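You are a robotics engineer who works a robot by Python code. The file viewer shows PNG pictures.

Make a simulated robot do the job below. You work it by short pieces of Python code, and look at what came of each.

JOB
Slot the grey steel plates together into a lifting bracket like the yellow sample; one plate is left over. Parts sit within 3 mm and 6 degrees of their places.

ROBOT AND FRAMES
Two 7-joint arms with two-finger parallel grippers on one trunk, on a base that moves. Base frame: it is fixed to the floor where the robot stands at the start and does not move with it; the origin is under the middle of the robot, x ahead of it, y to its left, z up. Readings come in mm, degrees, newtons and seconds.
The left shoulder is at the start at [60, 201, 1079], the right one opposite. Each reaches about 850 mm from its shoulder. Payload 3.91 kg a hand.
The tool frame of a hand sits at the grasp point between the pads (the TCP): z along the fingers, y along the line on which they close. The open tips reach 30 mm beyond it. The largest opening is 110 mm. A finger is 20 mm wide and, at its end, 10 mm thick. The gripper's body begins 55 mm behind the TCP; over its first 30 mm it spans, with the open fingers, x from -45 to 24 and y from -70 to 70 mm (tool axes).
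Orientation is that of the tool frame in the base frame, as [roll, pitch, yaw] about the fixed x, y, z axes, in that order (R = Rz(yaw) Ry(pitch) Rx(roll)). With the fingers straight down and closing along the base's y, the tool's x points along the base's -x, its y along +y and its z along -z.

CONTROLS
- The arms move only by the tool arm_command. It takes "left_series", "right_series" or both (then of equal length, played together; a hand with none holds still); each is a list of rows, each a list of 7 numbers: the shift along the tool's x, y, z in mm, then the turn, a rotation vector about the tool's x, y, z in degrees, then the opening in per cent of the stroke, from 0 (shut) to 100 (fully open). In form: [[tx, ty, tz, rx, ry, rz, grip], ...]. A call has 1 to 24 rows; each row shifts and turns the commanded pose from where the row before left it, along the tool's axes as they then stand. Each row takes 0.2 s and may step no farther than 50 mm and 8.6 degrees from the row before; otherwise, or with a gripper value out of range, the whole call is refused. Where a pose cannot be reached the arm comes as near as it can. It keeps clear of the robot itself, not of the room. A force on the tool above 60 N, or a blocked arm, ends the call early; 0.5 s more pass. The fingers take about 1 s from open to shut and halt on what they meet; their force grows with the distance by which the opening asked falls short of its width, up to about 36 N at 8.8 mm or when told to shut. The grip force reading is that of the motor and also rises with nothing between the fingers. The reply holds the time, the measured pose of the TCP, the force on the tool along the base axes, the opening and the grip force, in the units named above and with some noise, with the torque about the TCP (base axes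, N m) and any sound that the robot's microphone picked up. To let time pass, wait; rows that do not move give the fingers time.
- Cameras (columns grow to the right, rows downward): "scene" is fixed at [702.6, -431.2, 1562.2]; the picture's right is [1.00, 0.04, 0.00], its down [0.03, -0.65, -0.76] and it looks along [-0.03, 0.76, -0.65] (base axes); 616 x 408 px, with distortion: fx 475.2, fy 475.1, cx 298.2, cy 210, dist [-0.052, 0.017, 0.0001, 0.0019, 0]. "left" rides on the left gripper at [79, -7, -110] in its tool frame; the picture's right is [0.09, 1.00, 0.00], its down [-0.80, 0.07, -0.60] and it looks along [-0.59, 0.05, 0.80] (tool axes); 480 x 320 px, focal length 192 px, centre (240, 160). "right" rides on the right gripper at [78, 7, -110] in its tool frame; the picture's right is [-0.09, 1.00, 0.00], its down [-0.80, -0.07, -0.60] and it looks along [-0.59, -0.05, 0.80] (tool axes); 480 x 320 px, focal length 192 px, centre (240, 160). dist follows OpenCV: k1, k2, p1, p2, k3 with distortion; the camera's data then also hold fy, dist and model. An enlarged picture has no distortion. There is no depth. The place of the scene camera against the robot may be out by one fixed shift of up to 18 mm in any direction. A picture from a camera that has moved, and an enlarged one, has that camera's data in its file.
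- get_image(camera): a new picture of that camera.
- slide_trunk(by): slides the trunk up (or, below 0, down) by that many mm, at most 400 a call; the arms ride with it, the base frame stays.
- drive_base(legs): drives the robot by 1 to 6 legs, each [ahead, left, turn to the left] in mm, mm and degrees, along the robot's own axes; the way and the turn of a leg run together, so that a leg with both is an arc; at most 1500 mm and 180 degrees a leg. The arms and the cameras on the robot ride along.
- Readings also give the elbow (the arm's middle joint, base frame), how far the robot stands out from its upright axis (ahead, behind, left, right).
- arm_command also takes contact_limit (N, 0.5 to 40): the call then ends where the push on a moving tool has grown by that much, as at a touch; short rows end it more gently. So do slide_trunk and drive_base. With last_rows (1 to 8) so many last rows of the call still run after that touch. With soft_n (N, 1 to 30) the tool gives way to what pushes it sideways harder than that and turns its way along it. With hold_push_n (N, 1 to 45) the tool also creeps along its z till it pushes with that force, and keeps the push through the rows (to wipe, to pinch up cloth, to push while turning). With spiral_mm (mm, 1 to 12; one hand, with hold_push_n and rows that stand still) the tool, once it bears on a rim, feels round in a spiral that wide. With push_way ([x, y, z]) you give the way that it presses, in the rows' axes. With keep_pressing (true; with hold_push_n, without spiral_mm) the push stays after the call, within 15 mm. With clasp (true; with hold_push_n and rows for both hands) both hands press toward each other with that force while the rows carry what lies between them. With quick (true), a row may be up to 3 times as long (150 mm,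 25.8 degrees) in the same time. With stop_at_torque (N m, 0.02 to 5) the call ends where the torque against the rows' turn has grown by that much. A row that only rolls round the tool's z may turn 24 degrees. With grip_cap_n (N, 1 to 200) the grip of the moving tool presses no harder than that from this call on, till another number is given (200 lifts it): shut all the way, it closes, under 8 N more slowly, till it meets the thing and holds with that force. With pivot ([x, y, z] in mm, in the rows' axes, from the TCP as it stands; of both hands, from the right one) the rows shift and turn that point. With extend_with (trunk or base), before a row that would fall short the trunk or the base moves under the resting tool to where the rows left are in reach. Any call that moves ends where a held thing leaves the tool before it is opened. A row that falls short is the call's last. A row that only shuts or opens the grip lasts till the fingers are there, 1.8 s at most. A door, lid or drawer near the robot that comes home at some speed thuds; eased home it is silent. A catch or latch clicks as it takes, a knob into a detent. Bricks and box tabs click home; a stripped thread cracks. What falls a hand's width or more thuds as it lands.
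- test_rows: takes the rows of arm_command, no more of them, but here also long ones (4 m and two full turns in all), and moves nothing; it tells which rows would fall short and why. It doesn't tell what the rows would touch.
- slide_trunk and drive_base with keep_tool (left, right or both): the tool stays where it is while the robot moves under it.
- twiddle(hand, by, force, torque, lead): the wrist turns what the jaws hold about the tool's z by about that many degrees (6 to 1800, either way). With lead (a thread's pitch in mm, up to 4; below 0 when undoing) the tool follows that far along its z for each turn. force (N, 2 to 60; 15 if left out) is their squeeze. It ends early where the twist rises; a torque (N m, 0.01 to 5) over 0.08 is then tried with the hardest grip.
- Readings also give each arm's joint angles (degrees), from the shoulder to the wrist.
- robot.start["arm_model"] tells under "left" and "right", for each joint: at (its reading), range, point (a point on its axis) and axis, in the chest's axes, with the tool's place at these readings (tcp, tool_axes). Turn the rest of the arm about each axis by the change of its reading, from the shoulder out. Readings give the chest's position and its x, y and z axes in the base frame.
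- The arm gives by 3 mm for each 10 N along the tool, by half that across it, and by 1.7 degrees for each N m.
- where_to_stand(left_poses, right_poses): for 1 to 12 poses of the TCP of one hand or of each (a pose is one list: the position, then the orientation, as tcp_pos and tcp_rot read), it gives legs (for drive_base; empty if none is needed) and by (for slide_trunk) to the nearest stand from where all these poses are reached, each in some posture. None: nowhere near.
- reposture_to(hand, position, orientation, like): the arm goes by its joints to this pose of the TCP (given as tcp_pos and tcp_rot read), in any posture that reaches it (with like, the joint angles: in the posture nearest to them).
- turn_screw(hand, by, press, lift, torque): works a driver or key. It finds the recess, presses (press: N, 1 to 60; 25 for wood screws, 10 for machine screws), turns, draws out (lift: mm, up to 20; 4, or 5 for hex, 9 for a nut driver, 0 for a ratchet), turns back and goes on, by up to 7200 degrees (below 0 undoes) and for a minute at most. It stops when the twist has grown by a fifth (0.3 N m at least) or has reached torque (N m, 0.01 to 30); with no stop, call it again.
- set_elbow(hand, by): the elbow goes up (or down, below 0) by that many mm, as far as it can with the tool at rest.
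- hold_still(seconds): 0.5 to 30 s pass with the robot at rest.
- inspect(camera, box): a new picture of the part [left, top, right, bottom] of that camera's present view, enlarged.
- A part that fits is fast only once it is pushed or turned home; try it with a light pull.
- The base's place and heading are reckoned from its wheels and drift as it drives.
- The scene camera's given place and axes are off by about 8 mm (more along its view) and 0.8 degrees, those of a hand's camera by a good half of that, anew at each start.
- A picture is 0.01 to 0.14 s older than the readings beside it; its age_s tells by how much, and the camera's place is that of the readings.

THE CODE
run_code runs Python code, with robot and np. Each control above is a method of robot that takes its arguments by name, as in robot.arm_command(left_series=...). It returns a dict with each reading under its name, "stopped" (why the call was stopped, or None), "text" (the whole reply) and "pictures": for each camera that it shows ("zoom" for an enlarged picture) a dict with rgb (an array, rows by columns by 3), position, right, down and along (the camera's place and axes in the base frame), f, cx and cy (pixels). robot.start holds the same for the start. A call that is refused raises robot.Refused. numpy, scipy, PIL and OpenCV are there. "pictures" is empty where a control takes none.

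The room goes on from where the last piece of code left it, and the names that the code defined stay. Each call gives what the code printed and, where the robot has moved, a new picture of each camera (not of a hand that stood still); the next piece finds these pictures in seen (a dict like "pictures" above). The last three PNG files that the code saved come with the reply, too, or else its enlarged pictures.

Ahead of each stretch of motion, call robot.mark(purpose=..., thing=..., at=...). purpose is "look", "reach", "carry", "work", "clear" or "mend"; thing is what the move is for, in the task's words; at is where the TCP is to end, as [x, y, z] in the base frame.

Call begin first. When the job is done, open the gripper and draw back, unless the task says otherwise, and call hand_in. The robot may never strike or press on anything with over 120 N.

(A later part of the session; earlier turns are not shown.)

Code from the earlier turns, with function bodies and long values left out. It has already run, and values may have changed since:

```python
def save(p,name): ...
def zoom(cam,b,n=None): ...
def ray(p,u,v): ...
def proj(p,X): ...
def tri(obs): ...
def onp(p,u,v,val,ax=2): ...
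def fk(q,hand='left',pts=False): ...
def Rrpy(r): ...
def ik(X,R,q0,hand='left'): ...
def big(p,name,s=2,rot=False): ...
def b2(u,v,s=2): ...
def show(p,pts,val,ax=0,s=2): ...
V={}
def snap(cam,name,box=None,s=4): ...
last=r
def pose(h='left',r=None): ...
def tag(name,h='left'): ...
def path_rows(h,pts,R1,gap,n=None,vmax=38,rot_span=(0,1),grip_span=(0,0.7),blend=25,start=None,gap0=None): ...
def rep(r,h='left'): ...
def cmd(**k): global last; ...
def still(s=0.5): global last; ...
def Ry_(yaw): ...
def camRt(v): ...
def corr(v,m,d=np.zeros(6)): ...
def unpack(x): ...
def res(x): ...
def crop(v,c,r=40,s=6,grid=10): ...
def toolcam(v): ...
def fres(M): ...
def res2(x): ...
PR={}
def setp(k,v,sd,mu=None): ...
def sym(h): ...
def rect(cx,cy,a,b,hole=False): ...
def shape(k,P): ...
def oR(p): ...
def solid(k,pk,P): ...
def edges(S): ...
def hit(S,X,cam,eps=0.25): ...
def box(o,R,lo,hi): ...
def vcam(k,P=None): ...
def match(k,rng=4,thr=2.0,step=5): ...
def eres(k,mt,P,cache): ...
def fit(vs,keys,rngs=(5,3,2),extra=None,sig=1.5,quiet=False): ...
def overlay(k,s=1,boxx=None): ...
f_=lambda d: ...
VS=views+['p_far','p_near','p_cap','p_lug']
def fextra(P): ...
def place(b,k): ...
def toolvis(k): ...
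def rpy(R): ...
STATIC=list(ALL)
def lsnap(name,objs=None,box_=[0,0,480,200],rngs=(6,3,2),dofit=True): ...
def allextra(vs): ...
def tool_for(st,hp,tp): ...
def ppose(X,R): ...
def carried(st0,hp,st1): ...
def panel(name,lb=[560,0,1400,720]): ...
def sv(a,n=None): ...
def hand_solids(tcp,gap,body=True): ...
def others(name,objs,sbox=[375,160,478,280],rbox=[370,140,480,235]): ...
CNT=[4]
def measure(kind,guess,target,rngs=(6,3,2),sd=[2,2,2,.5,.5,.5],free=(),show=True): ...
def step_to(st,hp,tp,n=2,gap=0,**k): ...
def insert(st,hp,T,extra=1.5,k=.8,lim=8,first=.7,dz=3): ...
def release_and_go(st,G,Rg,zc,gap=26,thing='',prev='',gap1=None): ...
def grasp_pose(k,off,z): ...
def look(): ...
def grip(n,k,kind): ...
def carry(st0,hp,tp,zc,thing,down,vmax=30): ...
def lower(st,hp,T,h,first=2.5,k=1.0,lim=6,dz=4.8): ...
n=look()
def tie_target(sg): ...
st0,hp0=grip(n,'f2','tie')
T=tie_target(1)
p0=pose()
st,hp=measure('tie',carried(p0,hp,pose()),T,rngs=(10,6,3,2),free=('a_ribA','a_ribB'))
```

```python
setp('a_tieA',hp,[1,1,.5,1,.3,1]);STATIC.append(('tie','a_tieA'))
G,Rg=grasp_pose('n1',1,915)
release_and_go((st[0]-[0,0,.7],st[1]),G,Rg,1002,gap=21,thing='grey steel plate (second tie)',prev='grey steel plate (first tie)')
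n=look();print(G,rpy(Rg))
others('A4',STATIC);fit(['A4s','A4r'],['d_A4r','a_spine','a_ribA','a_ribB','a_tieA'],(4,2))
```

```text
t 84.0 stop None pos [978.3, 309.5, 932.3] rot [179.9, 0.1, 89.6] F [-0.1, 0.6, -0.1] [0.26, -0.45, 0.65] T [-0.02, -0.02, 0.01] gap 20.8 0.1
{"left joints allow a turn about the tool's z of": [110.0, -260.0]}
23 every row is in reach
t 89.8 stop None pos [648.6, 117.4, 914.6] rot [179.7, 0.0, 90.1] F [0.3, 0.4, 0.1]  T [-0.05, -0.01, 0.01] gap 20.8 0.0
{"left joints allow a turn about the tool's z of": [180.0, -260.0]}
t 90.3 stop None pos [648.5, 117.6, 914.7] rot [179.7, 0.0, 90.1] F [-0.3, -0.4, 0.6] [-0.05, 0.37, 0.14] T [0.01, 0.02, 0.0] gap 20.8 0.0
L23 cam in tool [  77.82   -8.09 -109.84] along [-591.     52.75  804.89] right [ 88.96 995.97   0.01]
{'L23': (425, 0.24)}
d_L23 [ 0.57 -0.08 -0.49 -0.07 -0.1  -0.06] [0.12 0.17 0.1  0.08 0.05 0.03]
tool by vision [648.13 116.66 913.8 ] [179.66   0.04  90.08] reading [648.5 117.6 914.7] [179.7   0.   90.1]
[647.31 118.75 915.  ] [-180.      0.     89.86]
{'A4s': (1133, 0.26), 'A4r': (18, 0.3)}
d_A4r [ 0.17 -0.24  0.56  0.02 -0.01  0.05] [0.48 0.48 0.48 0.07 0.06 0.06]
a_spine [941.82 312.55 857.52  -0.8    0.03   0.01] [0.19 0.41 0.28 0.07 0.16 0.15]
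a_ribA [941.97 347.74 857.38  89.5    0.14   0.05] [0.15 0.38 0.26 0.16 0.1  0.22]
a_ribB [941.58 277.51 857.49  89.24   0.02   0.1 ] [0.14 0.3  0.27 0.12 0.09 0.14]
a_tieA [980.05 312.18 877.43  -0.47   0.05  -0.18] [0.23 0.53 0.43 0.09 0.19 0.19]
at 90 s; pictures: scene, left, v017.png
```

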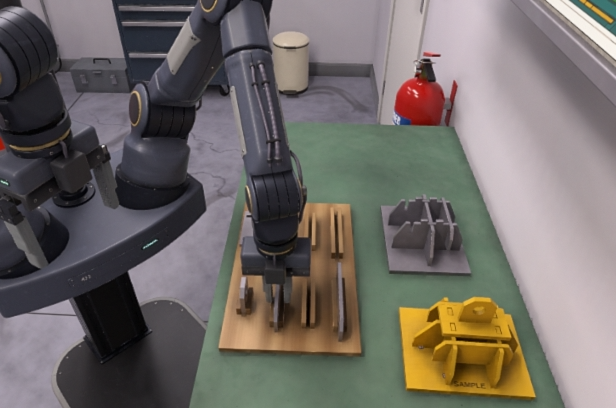

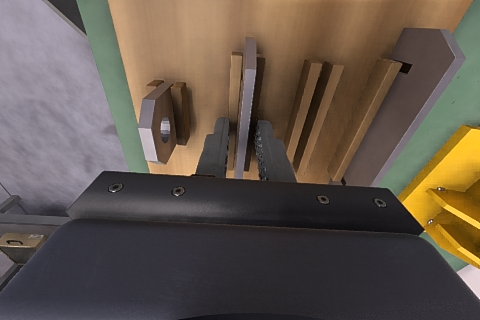

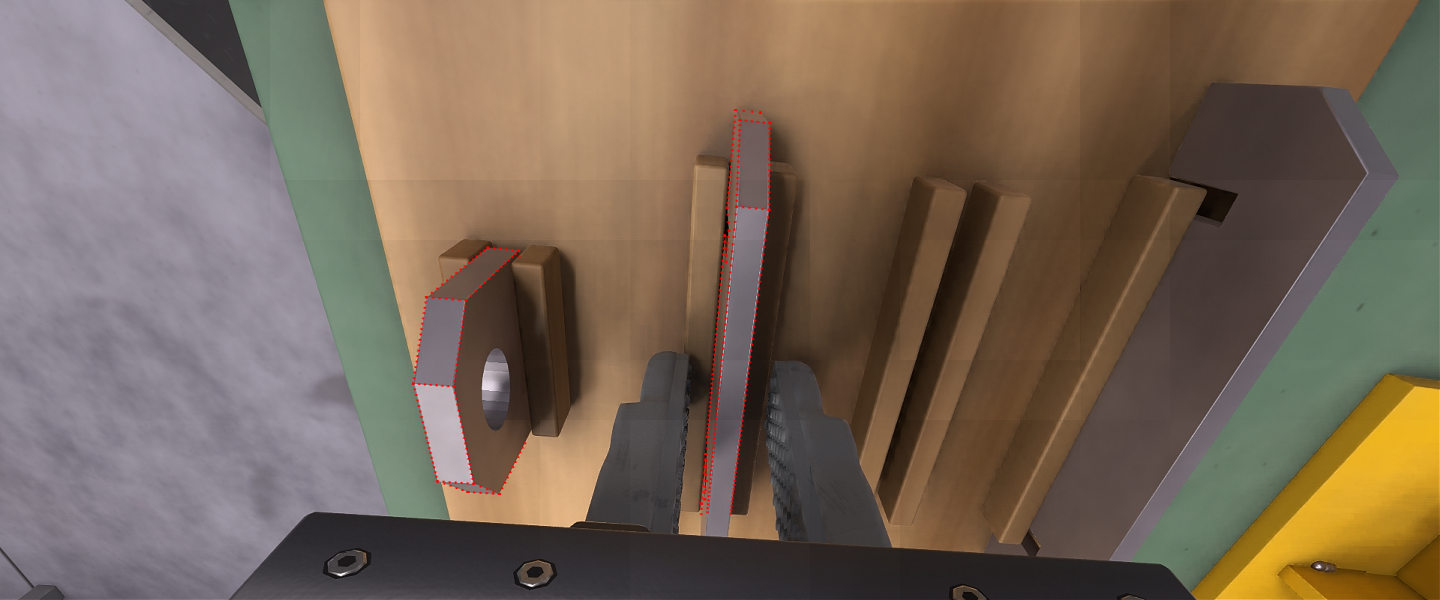

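```python
VS.append(n)
st0,hp0=grip(n,'n1','tie')
assert 4.5<last['left_finger_gap']<7
T=tie_target(-1);print(T);assert T[0]<910
carry(st0,hp0,T+[0,0,55,0,0,0],1018,'grey steel plate (second tie)',55)
st,hp=measure('tie',carried(st0,hp0,pose()),T,rngs=(10,6,3,2),free=('a_ribA','a_ribB'))
```

```text
dx -0.816760736825185
t 91.2 stop None pos [646.9, 115.8, 912.6] rot [179.8, -0.1, 90.1] F [0.0, 1.1, 0.4]  T [0.05, 0.02, 0.01] gap 5.7 35.6
{"left joints allow a turn about the tool's z of": [180.0, -260.0]}
t 91.7 stop None pos [646.9, 115.5, 912.6] rot [179.8, -0.1, 90.1] F [-0.5, -0.7, 0.1] [0.33, 0.42, 0.28] T [0.05, -0.02, 0.02] gap 5.7 36.0
L24 cam in tool [  79.01   -6.47 -111.49] along [-591.6    52.56  804.46] right [ 88.97 996.06   0.33]
{'L24': (211, 0.26)}
d_L24 [ 0.08  0.62 -0.68 -0.06 -0.09 -0.04] [0.24 0.24 0.23 0.09 0.1  0.09]
tool by vision [647.61 116.39 913.21] [179.79  -0.03  90.09] reading [646.9 115.5 912.6] [179.8  -0.1  90.1]
{'L24': (352, 0.25)}
hL24 [647.66 119.27 859.57   0.1    0.05  -0.07] [0.09 0.08 0.19 0.1  0.09 0.07]
slot spacing 70.00010121532439
[903.86 313.12 877.5   -0.41   0.     0.  ]
[903.85 310.28 986.14] [179.86   0.02  89.58]
20 every row is in reach 28.98437393498349 0.04390668351393164
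t 96.8 stop None pos [904.2, 311.3, 986.4] rot [179.9, -0.1, 89.7] F [-0.3, -1.1, -2.2]  T [-0.02, 0.0, -0.02] gap 5.7 36.1
{"left joints allow a turn about the tool's z of": [120.0, -270.0]}
t 97.3 stop None pos [904.1, 311.2, 986.3] rot [179.9, -0.1, 89.7] F [0.2, 0.6, -2.3] [-0.07, 0.21, -2.67] T [0.03, 0.03, 0.0] gap 5.7 35.6
L25 cam in tool [  78.16   -7.01 -110.78] along [-593.34   50.9   803.36] right [ 86.42 996.26   0.69]
{'L25': (982, 0.27), 'L25s': (1119, 0.25), 'L25r': (807, 0.26)}
L25 tool [904.05 311.08 986.98] [-179.96    0.03   89.52] part [904.04 313.89 933.2   -0.37   0.02   0.01] 
  part-target [ 0.18  0.77 55.7   0.05  0.02  0.01]
   a_ribA [942.09 347.91 857.34  89.39  -0.02  -0.07]
   a_ribB [941.72 277.72 857.43  89.23  -0.11   0.01]
at 97 s; pictures: scene, left, v018.png
```

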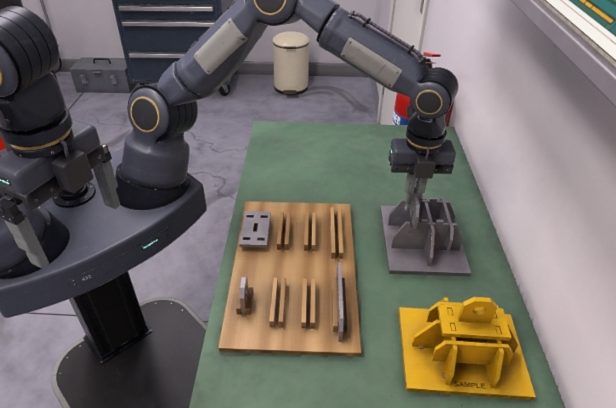

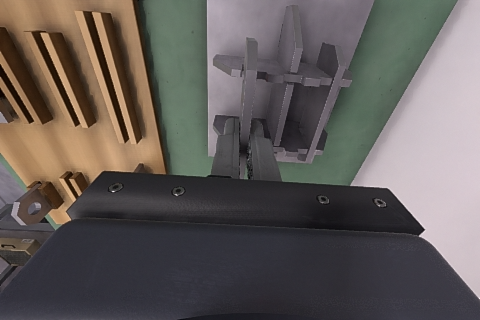

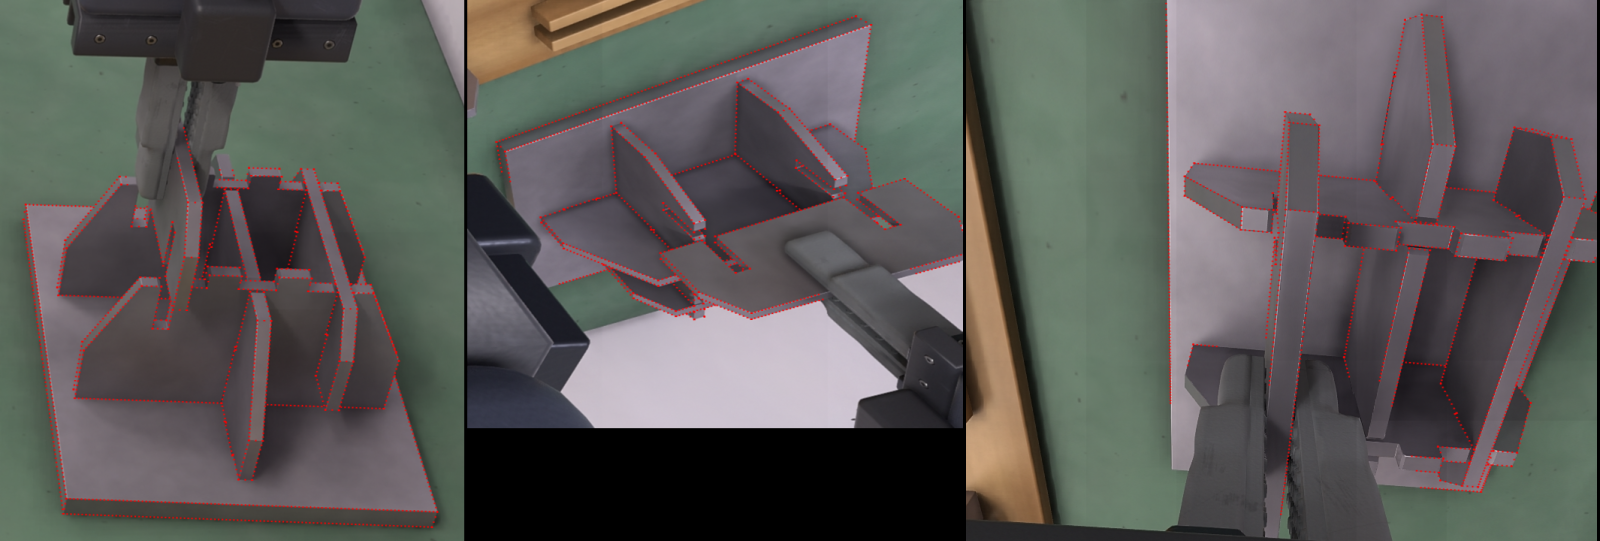

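```python
T=tie_target(-1)
p0=pose();r=lower(st,hp,T,28,first=2.5,k=.9);still()
st,hp=measure('tie',carried(p0,hp,pose()),T,rngs=(10,6,3,2),free=('a_ribA','a_ribB'),show=False)
if r['stopped'] is None and abs(hp[2]-T[2]-28)<1.5 and np.abs(hp-T)[:2].max()<1.5:
    T=tie_target(-1)
    p0=pose();insert(st,hp,T,k=.9,dz=4.5,first=.4);still()
    st,hp=measure('tie',carried(p0,hp,pose()),T,rngs=(10,6,3,2),free=('a_ribA','a_ribB'),show=False)
panel('L%d'%CNT[0])
```

```text
slot spacing 70.0067845960387
t 99.5 stop None pos [904.3, 310.2, 959.3] rot [-180.0, -0.1, 89.7] F [0.7, 0.1, -3.1]  T [-0.03, 0.03, 0.02] gap 5.7 36.1
{"left joints allow a turn about the tool's z of": [120.0, -280.0]}
t 100.0 stop None pos [904.4, 310.1, 959.6] rot [179.9, -0.1, 89.7] F [0.6, 0.3, -2.4] [0.24, 0.13, -2.72] T [-0.03, -0.03, 0.0] gap 5.7 35.9
L26 cam in tool [  77.35   -7.61 -108.88] along [-593.35   48.4   803.55] right [ 85.71 996.26   3.39]
{'L26': (1020, 0.3), 'L26s': (1010, 0.25), 'L26r': (726, 0.25)}
L26 tool [903.78 309.51 959.54] [179.97  -0.02  89.5 ] part [903.84 312.31 905.88  -0.36  -0.    -0.05] 
  part-target [ 0.   -0.93 28.38  0.01 -0.   -0.05]
   a_ribA [942.1  347.92 857.36  89.39  -0.07  -0.11]
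   a_ribB [941.71 277.7  857.43  89.21  -0.13  -0.02]
slot spacing 70.01400146951417
t 102.2 stop None pos [904.5, 311.4, 930.7] rot [179.9, -0.1, 89.7] F [-0.1, 0.3, 2.4]  T [-0.03, 0.04, 0.03] gap 5.7 36.1
{"left joints allow a turn about the tool's z of": [120.0, -280.0]}
t 102.7 stop None pos [904.5, 311.4, 930.7] rot [179.9, -0.1, 89.7] F [-0.4, 0.3, 1.6] [0.56, 0.17, 1.93] T [0.02, 0.0, -0.01] gap 5.7 35.9
L27 cam in tool [  77.06   -6.51 -109.58] along [-591.94   50.19  804.46] right [ 87.02 996.16   1.99]
{'L27': (1001, 0.45), 'L27s': (927, 0.25), 'L27r': (735, 0.25)}
L27 tool [903.78 310.85 931.01] [179.89  -0.07  89.51] part [903.94 313.71 877.34  -0.33   0.08  -0.12] 
  part-target [ 0.14  0.51 -0.16  0.04  0.08 -0.12]
   a_ribA [942.06 347.93 857.33  89.38  -0.08  -0.11]
   a_ribB [941.73 277.67 857.47  89.18  -0.16  -0.06]
at 103 s; pictures: scene, left, v019.png
```

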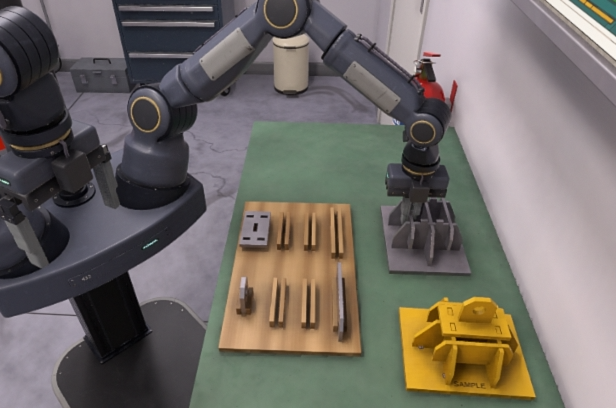

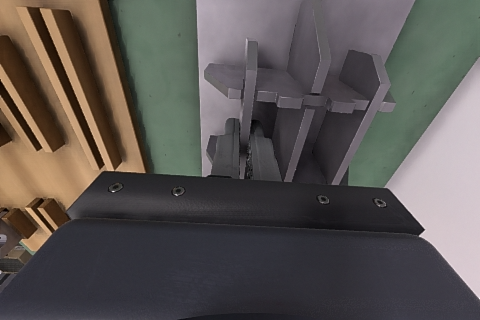

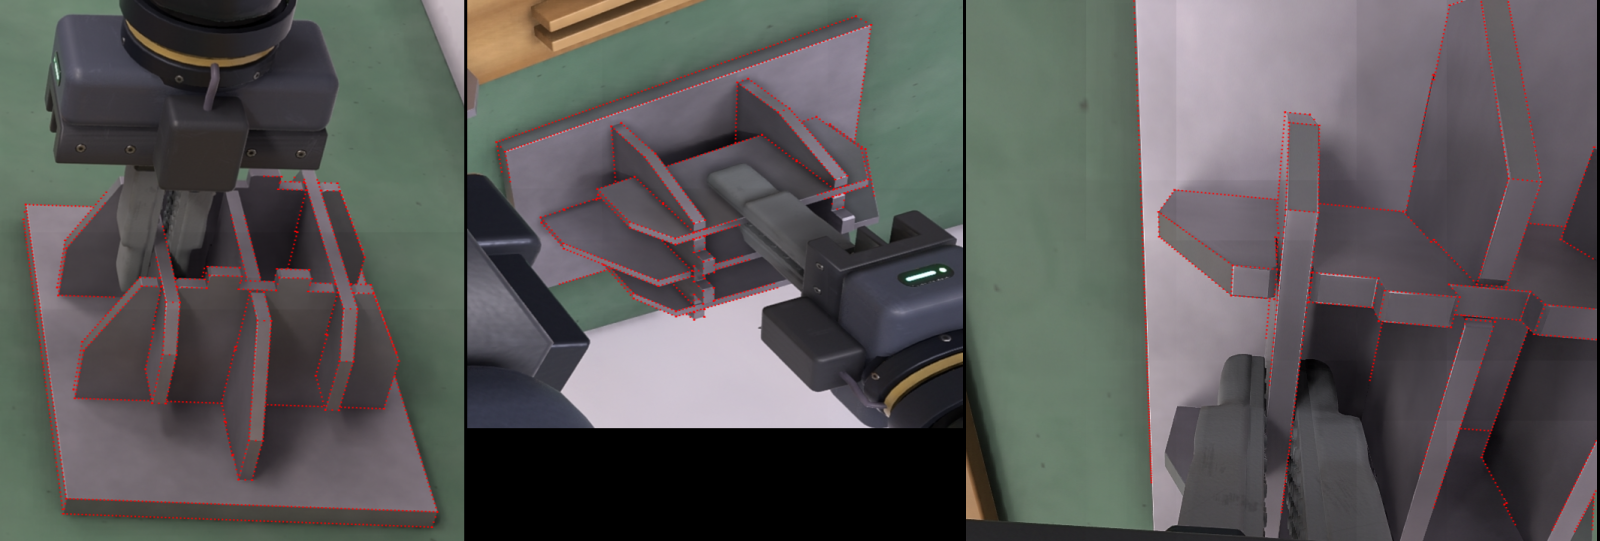

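```python
setp('a_tieB',hp,[1,1,.5,1,.3,1]);STATIC.append(('tie','a_tieB'))
print(PR['cap'],PR['g_cap'],PR['fing'])
G,Rg=grasp_pose('cap',0.5,PR['cap'][2]+30+10)
release_and_go((st[0]-[0,0,1],st[1]),G,Rg,995,gap=21,gap1=66,thing='grey steel plate (cap)',prev='grey steel plate (second tie)')
n=look();print(G,rpy(Rg))
others('A5',STATIC);fit(['A5s'],['a_spine','a_ribA','a_ribB','a_tieA','a_tieB'],(4,2))
```

```text
[587.92 310.07 875.15  -0.19   0.02  -0.08] [ 7.88 27.91 51.82 15.   35.01  7.92  4.03  4.42 13.59] [1.28 0.04 9.49]
t 103.9 stop None pos [904.9, 311.0, 930.7] rot [-180.0, -0.1, 89.7] F [-0.8, -0.4, -0.1] [-0.05, 0.18, -0.84] T [0.0, -0.02, -0.03] gap 20.8 0.1
{"left joints allow a turn about the tool's z of": [120.0, -280.0]}
20 every row is in reach
t 108.5 stop None pos [586.0, 307.5, 915.8] rot [-180.0, -0.1, 89.7] F [-0.5, 0.1, 0.0]  T [0.02, -0.02, 0.02] gap 66.3 0.0
{"left joints allow a turn about the tool's z of": [170.0, -290.0]}
t 109.0 stop None pos [585.9, 307.8, 915.6] rot [-180.0, -0.1, 89.7] F [-0.5, 0.6, 0.0] [-0.34, 0.06, -0.22] T [-0.01, -0.01, 0.0] gap 66.3 0.1
L28 cam in tool [  78.67   -4.71 -108.16] along [-593.45   50.5   803.27] right [ 86.52 996.26   1.25]
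{'L28': (468, 0.31)}
d_L28 [-1.57  0.17  0.51  0.01  0.04 -0.03] [0.11 0.23 0.22 0.1  0.04 0.05]
tool by vision [586.23 307.76 914.13] [-179.85    0.03   89.56] reading [585.9 307.8 915.6] [180.   -0.1  89.7]
[587.92 309.57 915.15] [180.     0.    89.81]
{'A5s': (1207, 0.26)}
a_spine [941.84 312.54 857.52  -0.8    0.03  -0.01] [0.2  0.41 0.28 0.07 0.16 0.15]
a_ribA [941.98 347.69 857.38  89.45   0.09   0.1 ] [0.14 0.39 0.26 0.17 0.11 0.22]
a_ribB [941.61 277.51 857.5   89.21  -0.04   0.06] [0.13 0.31 0.26 0.12 0.1  0.15]
a_tieA [980.07 312.21 877.44  -0.46   0.05  -0.17] [0.23 0.53 0.43 0.09 0.19 0.19]
a_tieB [904.17 313.6  877.37  -0.4    0.07  -0.17] [0.17 0.54 0.43 0.08 0.2  0.15]
at 109 s; pictures: scene, left, v020.png
```

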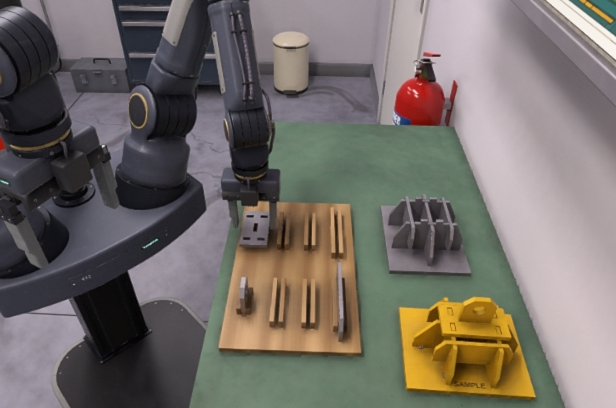

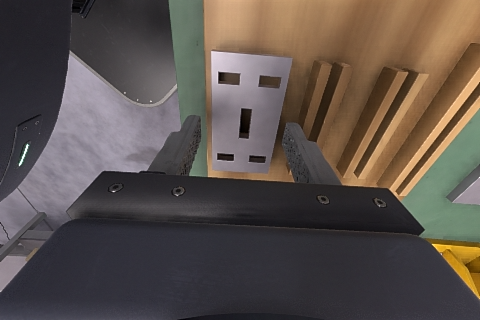

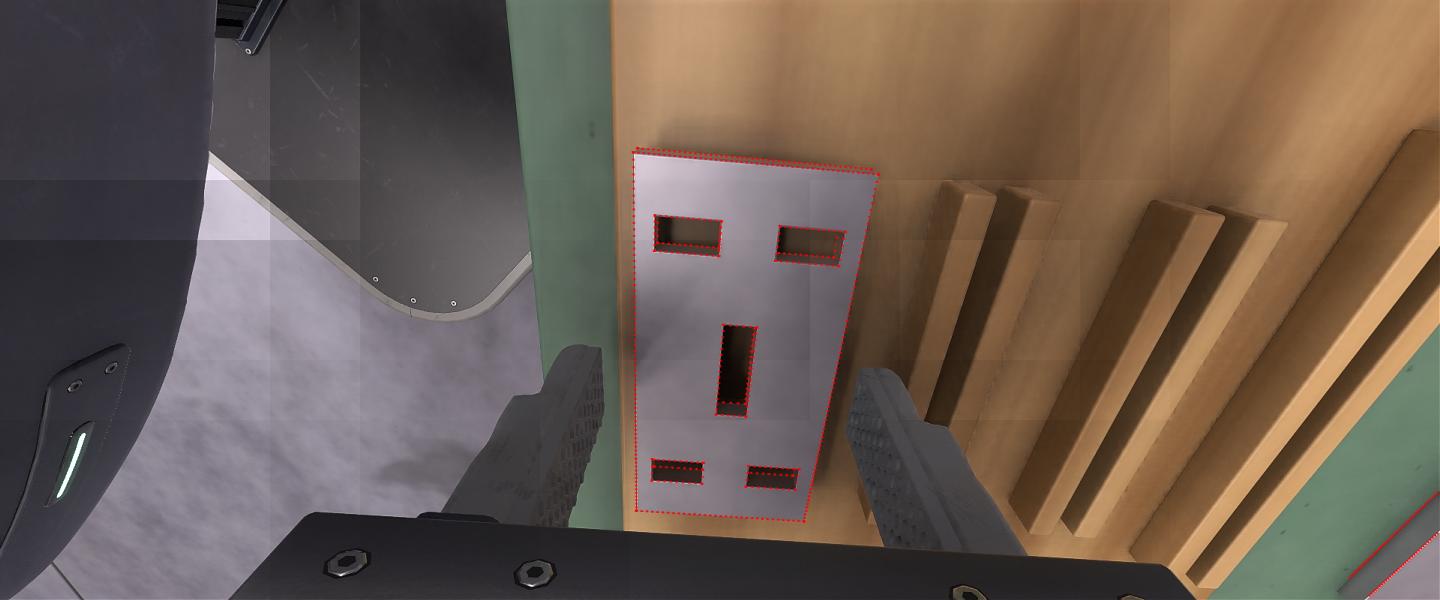

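```python
st=toolvis(n);G,Rg=grasp_pose('cap',1.0,PR['cap'][2]+30-6.8)
robot.mark(purpose='reach',thing='grey steel plate (cap)',at=list(G))
cmd(left_series=path_rows('left',[G],Rg,66,start=st,n=3));still()
n=look();print(G)
```

```text
t 110.8 stop None pos [588.6, 310.7, 898.1] rot [-179.8, 0.0, 90.2] F [-0.3, -0.2, 0.8]  T [0.0, -0.02, -0.02] gap 66.3 0.1
{"left joints allow a turn about the tool's z of": [170.0, -290.0]}
t 111.3 stop None pos [588.3, 310.3, 898.5] rot [-179.9, 0.0, 90.2] F [-0.3, 0.2, -0.8] [-0.12, 0.01, 0.11] T [0.03, 0.01, -0.03] gap 66.3 0.0
L29 cam in tool [  78.32   -5.92 -109.79] along [-591.38   51.54  804.71] right [ 87.02 996.21   0.16]
{'L29': (415, 0.29)}
d_L29 [-0.26  0.28 -0.04 -0.01  0.03 -0.03] [0.14 0.21 0.19 0.1  0.05 0.05]
tool by vision [588.88 310.3  897.92] [-179.8    -0.01   90.09] reading [588.3 310.3 898.5] [-179.9    0.    90.2]
[587.92 309.07 898.35]
at 111 s; pictures: scene, left, v021.png
```

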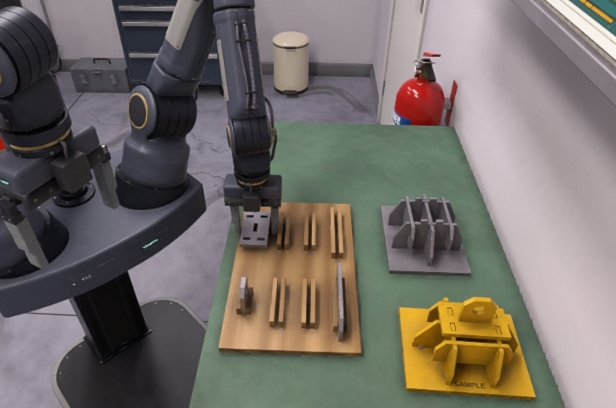

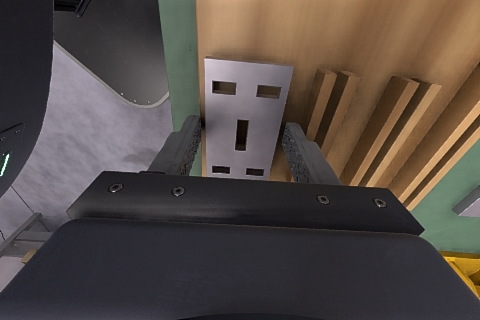

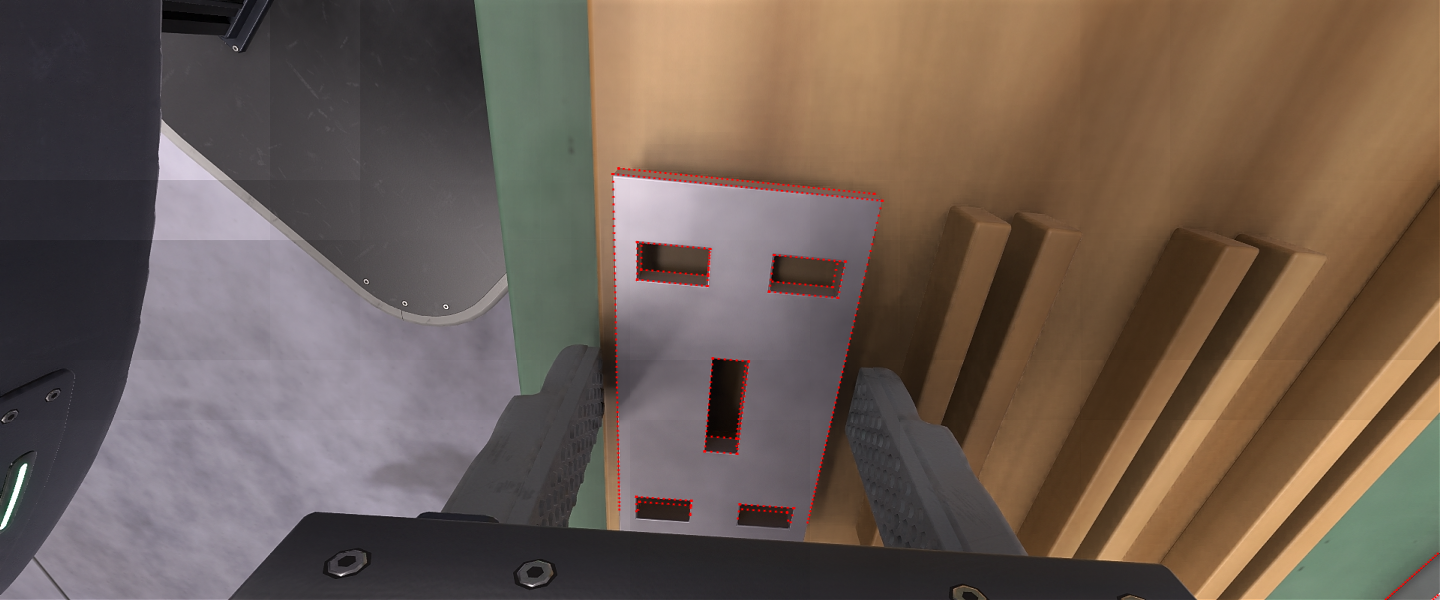

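```python
cmd(left_series=[[-0.9,-0.7,0,0,0,0,55],[0,0,0,0,0,0,0]]);still()
n=look();st0=toolvis(n);hp0=PR['cap'].copy();print(st0[1].T@(hp0[:3]-st0[0]))
```

```text
t 112.6 stop None pos [588.4, 309.5, 897.0] rot [179.9, -0.2, 90.2] F [-0.3, -0.1, -0.7]  T [-0.01, -0.01, 0.0] gap 55.5 35.4
{"left joints allow a turn about the tool's z of": [170.0, -290.0]}
t 113.1 stop None pos [588.4, 309.3, 897.0] rot [179.9, -0.2, 90.2] F [0.1, 1.6, -0.2] [-0.31, 0.45, 0.29] T [-0.04, -0.06, 0.04] gap 55.5 35.7
L30 cam in tool [  78.51   -7.03 -110.64] along [-592.8    51.74  803.73] right [ 87.93 996.11   0.85]
{'L30': (402, 0.28)}
d_L30 [-0.29  0.27  0.17  0.02 -0.06 -0.18] [0.13 0.21 0.2  0.1  0.05 0.05]
tool by vision [587.86 309.31 897.61] [179.93  -0.13  90.  ] reading [588.4 309.3 897. ] [179.9  -0.2  90.2]
[ 0.7   0.03 22.45]
at 113 s; pictures: scene, left, v022.png
```

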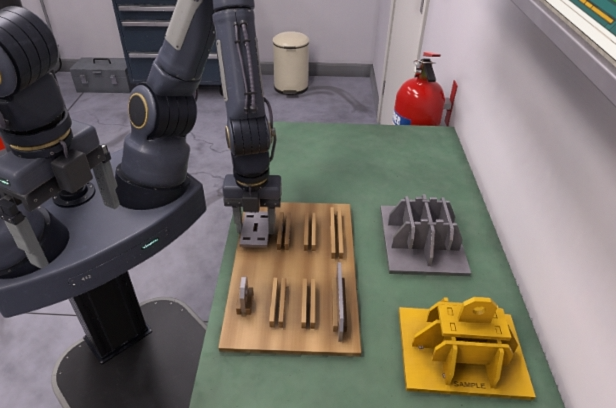

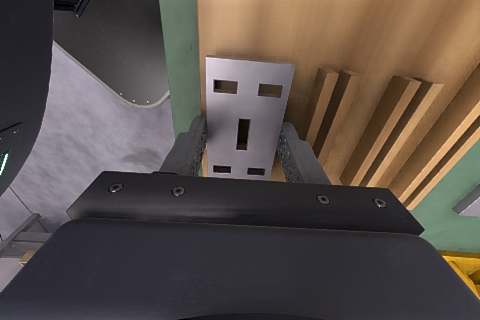

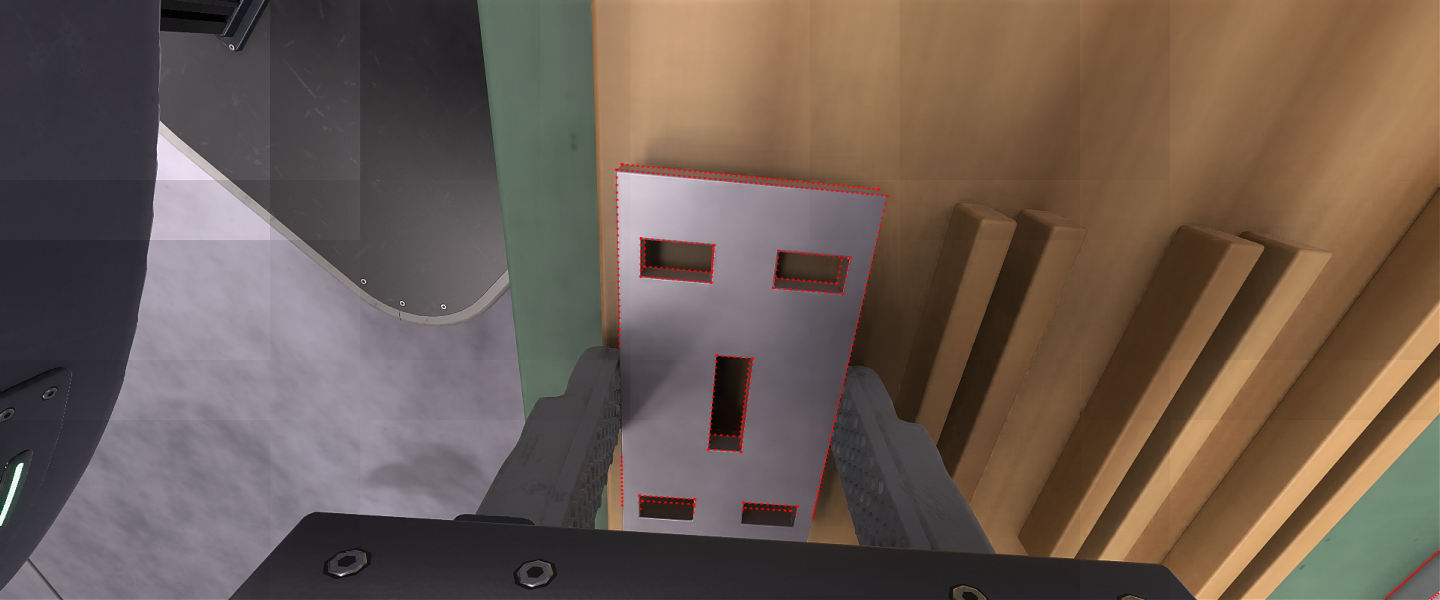

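```python
STATIC.remove(('cap','cap'))
a,b=[PR[k][:3]+oR(PR[k])@[0,0,74] for k in('a_ribA','a_ribB')];m=(a+b)/2
T=np.array([m[0],m[1],935.3,-.45,0,0]);print(T,a-b)
carry(st0,hp0,T+[0,0,12,0,0,0],998,'grey steel plate (cap)',12,vmax=28)
st,hp=measure('cap',carried(st0,hp0,pose()),T,rngs=(10,6,3,2),sd=[2,2,2,1,1.5,1])
```

```text
[941.82 312.71 935.3   -0.45   0.     0.  ] [ 0.54 70.22 -0.12]
[941.79 311.96 969.75] [-179.99   -0.11   89.73]
22 every row is in reach 27.873833248936105 0.02115013945016288
t 118.6 stop None pos [942.8, 313.8, 970.2] rot [-179.8, -0.3, 89.6] F [0.1, 0.1, -2.9]  T [-0.01, 0.01, -0.01] gap 55.5 35.6
{"left joints allow a turn about the tool's z of": [110.0, -270.0]}
t 119.1 stop None pos [942.7, 313.7, 970.4] rot [-179.8, -0.3, 89.6] F [0.1, 0.3, -3.2] [0.1, 0.37, -3.12] T [0.0, -0.01, 0.04] gap 55.5 35.9
L31 cam in tool [  79.43   -7.24 -110.46] along [-595.06   55.03  801.81] right [ 92.24 995.69   0.01]
{'L31': (985, 0.47), 'L31s': (1035, 0.25), 'L31r': (845, 0.27)}
L31 tool [943.11 314.23 971.4 ] [-179.7    -0.07   89.68] part [943.01 314.91 948.78  -0.42   0.05   0.23] 
  part-target [ 1.19  2.2  13.48  0.03  0.05  0.23]
at 119 s; pictures: scene, left, v023.png
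```

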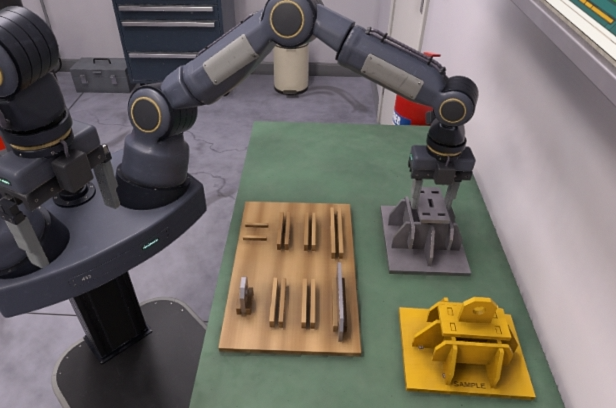

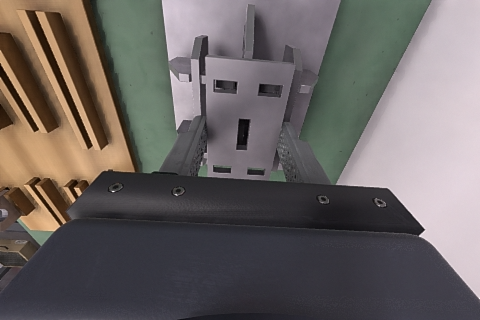

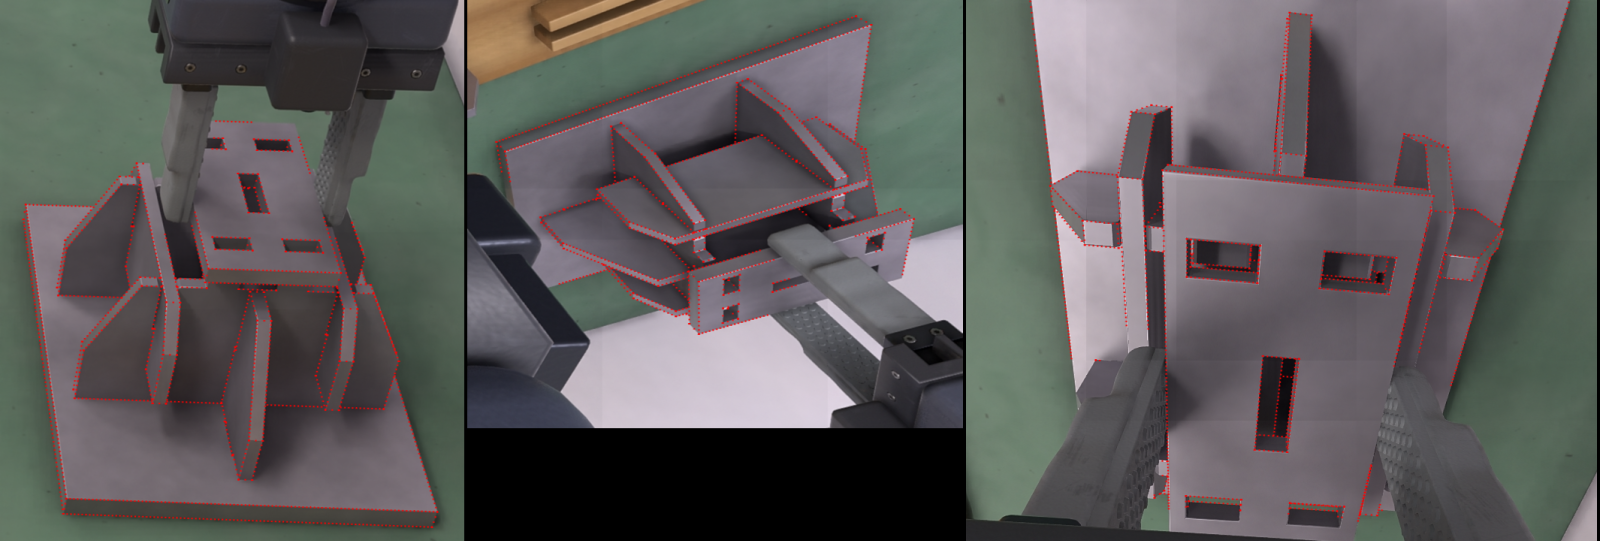

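```python
tp=hp+.85*(T-hp);tp[2]=T[2]+9.5
p0=pose();step_to(st,hp,tp);still()
st,hp=measure('cap',carried(p0,hp,pose()),T,rngs=(10,6,3,2),show=False)
if np.abs(hp-T)[:2].max()<1.2:
    p0=pose();insert(st,hp,T,k=.8,dz=3,first=.4,extra=1.2,lim=6);still()
    st,hp=measure('cap',carried(p0,hp,pose()),T,rngs=(10,6,3,2),sd=[2,2,2,1,1.5,1],show=False)
panel('L%d'%CNT[0])
```

```text
t 120.0 stop None pos [940.9, 310.0, 966.9] rot [179.9, -0.1, 89.8] F [0.1, 0.2, -2.7]  T [-0.05, 0.0, -0.01] gap 55.5 36.3
{"left joints allow a turn about the tool's z of": [110.0, -270.0]}
t 120.5 stop None pos [940.8, 310.0, 967.1] rot [179.9, -0.1, 89.8] F [0.5, 0.2, -3.8] [0.03, -0.14, -2.84] T [-0.02, 0.02, 0.01] gap 55.5 36.1
L32 cam in tool [  79.27   -5.68 -110.87] along [-592.32   53.66  803.86] right [ 89.28 996.    -0.81]
{'L32': (1069, 0.5), 'L32s': (1002, 0.25), 'L32r': (827, 0.26)}
L32 tool [941.51 311.9  967.36] [179.91  -0.12  89.7 ] part [941.55 312.64 944.8   -0.39   0.05  -0.1 ] 
  part-target [-0.27 -0.07  9.5   0.06  0.05 -0.1 ]
t 122.4 stop stopped in row 6 (left hand): the force on the tool changed by as much as was asked; the commanded pose now lies on the row's line, as far along as the tool got pos [941.3, 312.6, 959.7] rot [180.0, -0.1, 89.8] F [0.1, 0.1, -2.3]  T [-0.05, 0.05, 0.01] gap 55.5 35.3
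{"left joints allow a turn about the tool's z of": [110.0, -270.0], 'stopped in row 6 (left hand)': "the force on the tool changed by as much as was asked; the commanded pose now lies on the row's line, as far along as the tool got"}
t 123.0 stop None pos [941.3, 312.6, 959.7] rot [180.0, -0.1, 89.7] F [0.7, 0.4, -2.3] [0.12, 0.27, -1.9] T [0.02, 0.04, 0.0] gap 55.5 35.7
L33 cam in tool [  76.66   -6.2  -110.67] along [-591.32   55.79  804.47] right [ 90.82 995.84  -2.34]
{'L33': (891, 0.47), 'L33s': (1020, 0.25), 'L33r': (792, 0.3)}
L33 tool [941.66 312.08 959.98] [-179.97   -0.16   89.68] part [941.66 312.95 937.22  -0.42   0.14  -0.19] 
  part-target [-0.16  0.25  1.92  0.03  0.14 -0.19]
at 123 s; pictures: scene, left, v024.png
```

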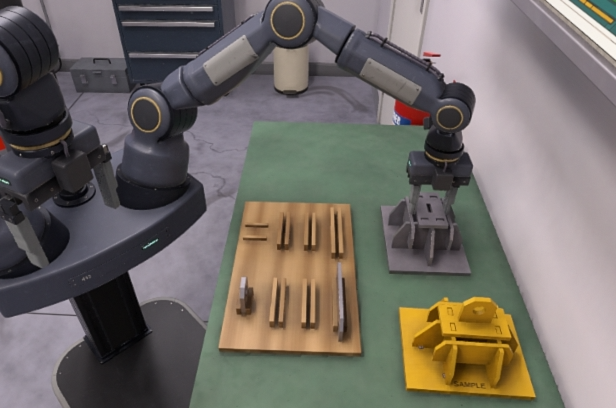

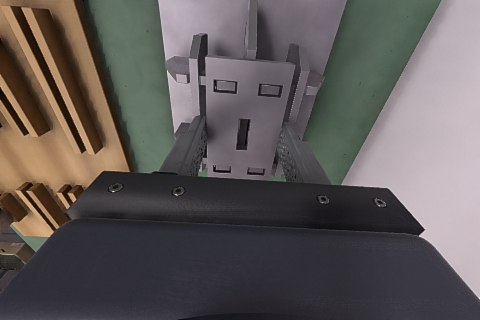

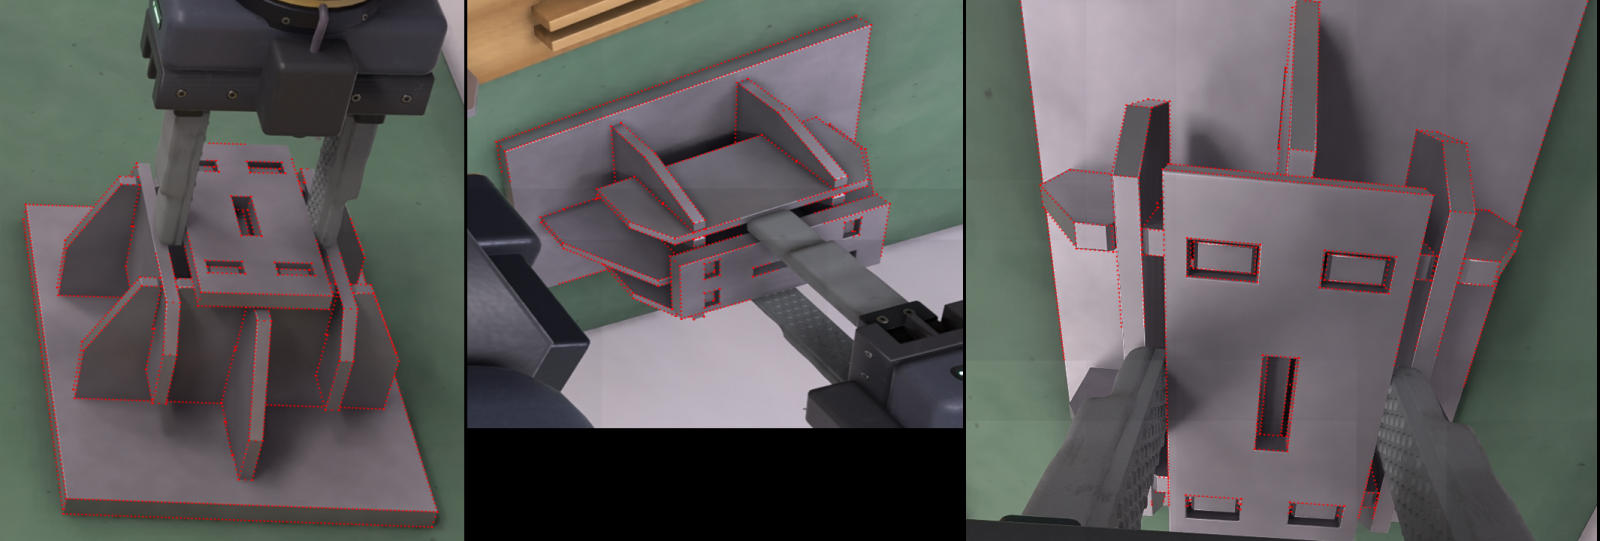

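```python
setp('a_cap',np.r_[hp[:2],935.4,hp[3],0,0],[1,1,2,1,1,1]);STATIC.append(('cap','a_cap'))
robot.mark(purpose='clear',thing='grey steel plate (cap)',at=list(st[0]))
cmd(left_series=[[0,0,0,0,0,0,64/1.1]]);still()
STATIC.remove(('cap','a_cap'))
st,hp=measure('cap',PR['a_cap'],T,rngs=(8,4,2),sd=[2,2,2,1,1.5,1])
PR['a_cap']=hp;STATIC.append(('cap','a_cap'));print(PR['lug'],PR['g_lug'])
```

```text
t 123.8 stop None pos [941.2, 312.2, 959.6] rot [179.9, -0.2, 89.7] F [-0.1, 0.0, 0.0] [0.29, -0.1, -0.43] T [-0.05, 0.01, 0.0] gap 63.5 0.1
{"left joints allow a turn about the tool's z of": [110.0, -270.0]}
t 124.3 stop None pos [941.2, 312.3, 959.6] rot [179.9, -0.2, 89.7] F [-0.1, 0.2, 0.1] [0.14, -0.18, 0.23] T [0.0, 0.01, 0.06] gap 63.5 0.0
L34 cam in tool [  76.86   -5.91 -110.64] along [-592.93   53.49  803.43] right [ 90.82 995.84   0.76]
{'L34': (868, 0.57), 'L34s': (1073, 0.25), 'L34r': (793, 0.44)}
L34 tool [941.58 311.71 960.21] [-179.94   -0.11   89.71] part [941.65 313.59 934.64  -0.23   0.07  -0.26] 
  part-target [-0.17  0.88 -0.66  0.22  0.07 -0.26]
[587.33 119.94 866.52  -0.21   0.    -0.04] [ 7.86 24.96 38.76 12.04 51.83 12.71  7.4 ]
at 124 s; pictures: scene, left, v025.png
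```

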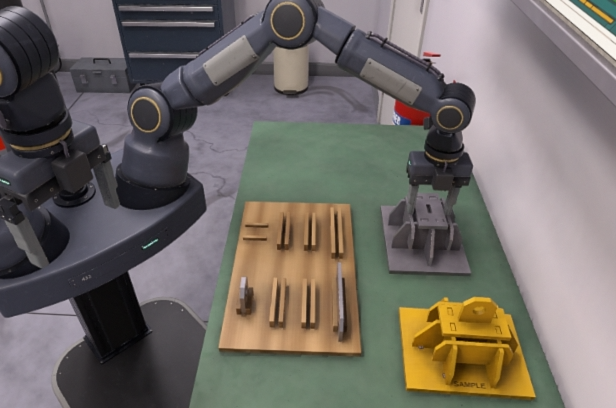

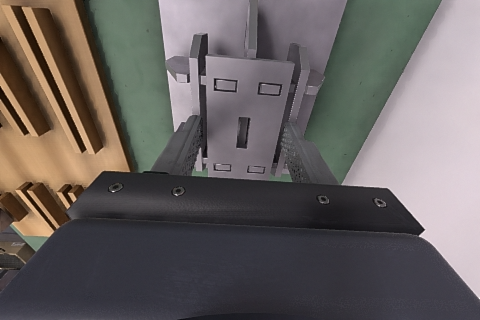

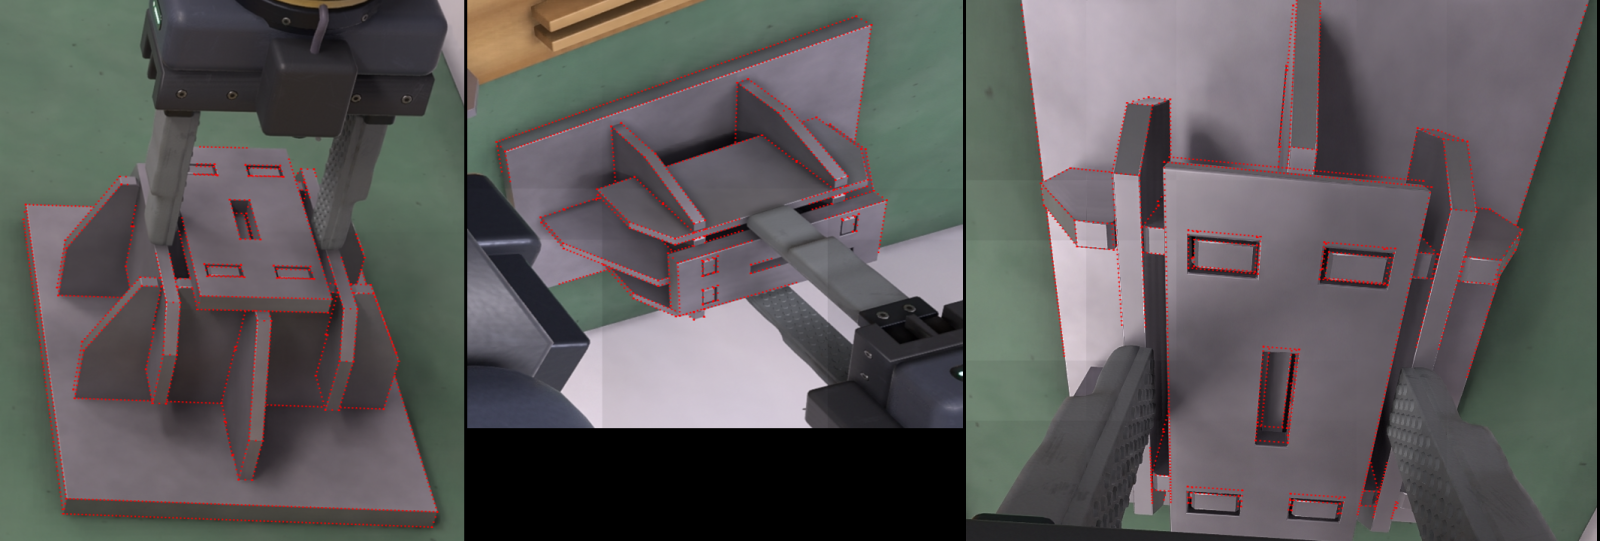

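```python
PR['hL34']=np.array([941.66,312.95,935.3,-.42,0,-.1]);PR['d_L34']=np.zeros(6)
V['L34']['objs']=[o for o in V['L34']['objs'] if o[0]!='cap'];V['L34']['occ'].append(solid('cap','hL34',PR));fit(['L34'],['d_L34'],(5,3,2));V['L34']['occ'].pop();V['L34']['objs'].append(('cap','hL34'))
fit(['L34','L34s','L34r'],['d_L34','d_L34r','hL34'],(2,2));PR['a_cap']=PR['hL34'].copy();st=toolvis('L34')
G,Rg=grasp_pose('lug',1,921)
robot.mark(purpose='reach',thing='grey steel plate (lifting lug)',at=list(G))
rows=path_rows('left',[np.r_[st[0][:2],1005],np.r_[G[:2],990],G],Rg,26,start=st,vmax=30,rot_span=(.2,.78),blend=30)
for r_ in rows[:4]: r_[6]=64/1.1
t=robot.test_rows(left_series=rows)['text'];print(len(rows),t);assert 'every row' in t
cmd(left_series=rows);still();n=look();print(G)
```

```text
{'L34': (597, 0.47)}
d_L34 [-0.92  1.31  0.29  0.03 -0.07 -0.13] [0.14 0.17 0.08 0.06 0.04 0.03]
{'L34': (1068, 0.48), 'L34s': (1076, 0.25), 'L34r': (796, 0.27)}
d_L34 [-0.85  1.45  0.04 -0.   -0.05 -0.16] [0.13 0.12 0.07 0.05 0.04 0.03]
d_L34r [ 0.53 -0.08  0.41  0.03  0.    0.05] [0.37 0.38 0.42 0.03 0.04 0.03]
hL34 [941.47 312.76 935.3   -0.27   0.08  -0.27] [0.03 0.03 0.05 0.05 0.07 0.14]
22 every row is in reach
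t 129.7 stop None pos [588.2, 119.5, 920.4] rot [179.9, 0.2, 89.7] F [0.6, 0.4, -0.3]  T [0.02, -0.04, 0.0] gap 25.6 0.0
{"left joints allow a turn about the tool's z of": [190.0, -250.0]}
t 130.2 stop None pos [588.0, 119.4, 920.4] rot [179.9, 0.2, 89.7] F [-0.6, 0.4, -0.9] [-0.09, -0.08, -0.1] T [0.01, 0.01, -0.01] gap 25.6 0.0
L35 cam in tool [  77.58   -7.12 -109.08] along [-590.82   51.7   805.16] right [ 88.82 996.05   1.23]
{'L35': (165, 0.22)}
d_L35 [-0.06 -0.22  0.58 -0.05 -0.15 -0.05] [0.23 0.27 0.27 0.11 0.1  0.09]
tool by vision [587.92 118.15 919.77] [179.88   0.21  89.68] reading [588.  119.4 920.4] [179.9   0.2  89.7]
[587.33 118.94 921.  ]
at 130 s; pictures: scene, left, v026.png
```

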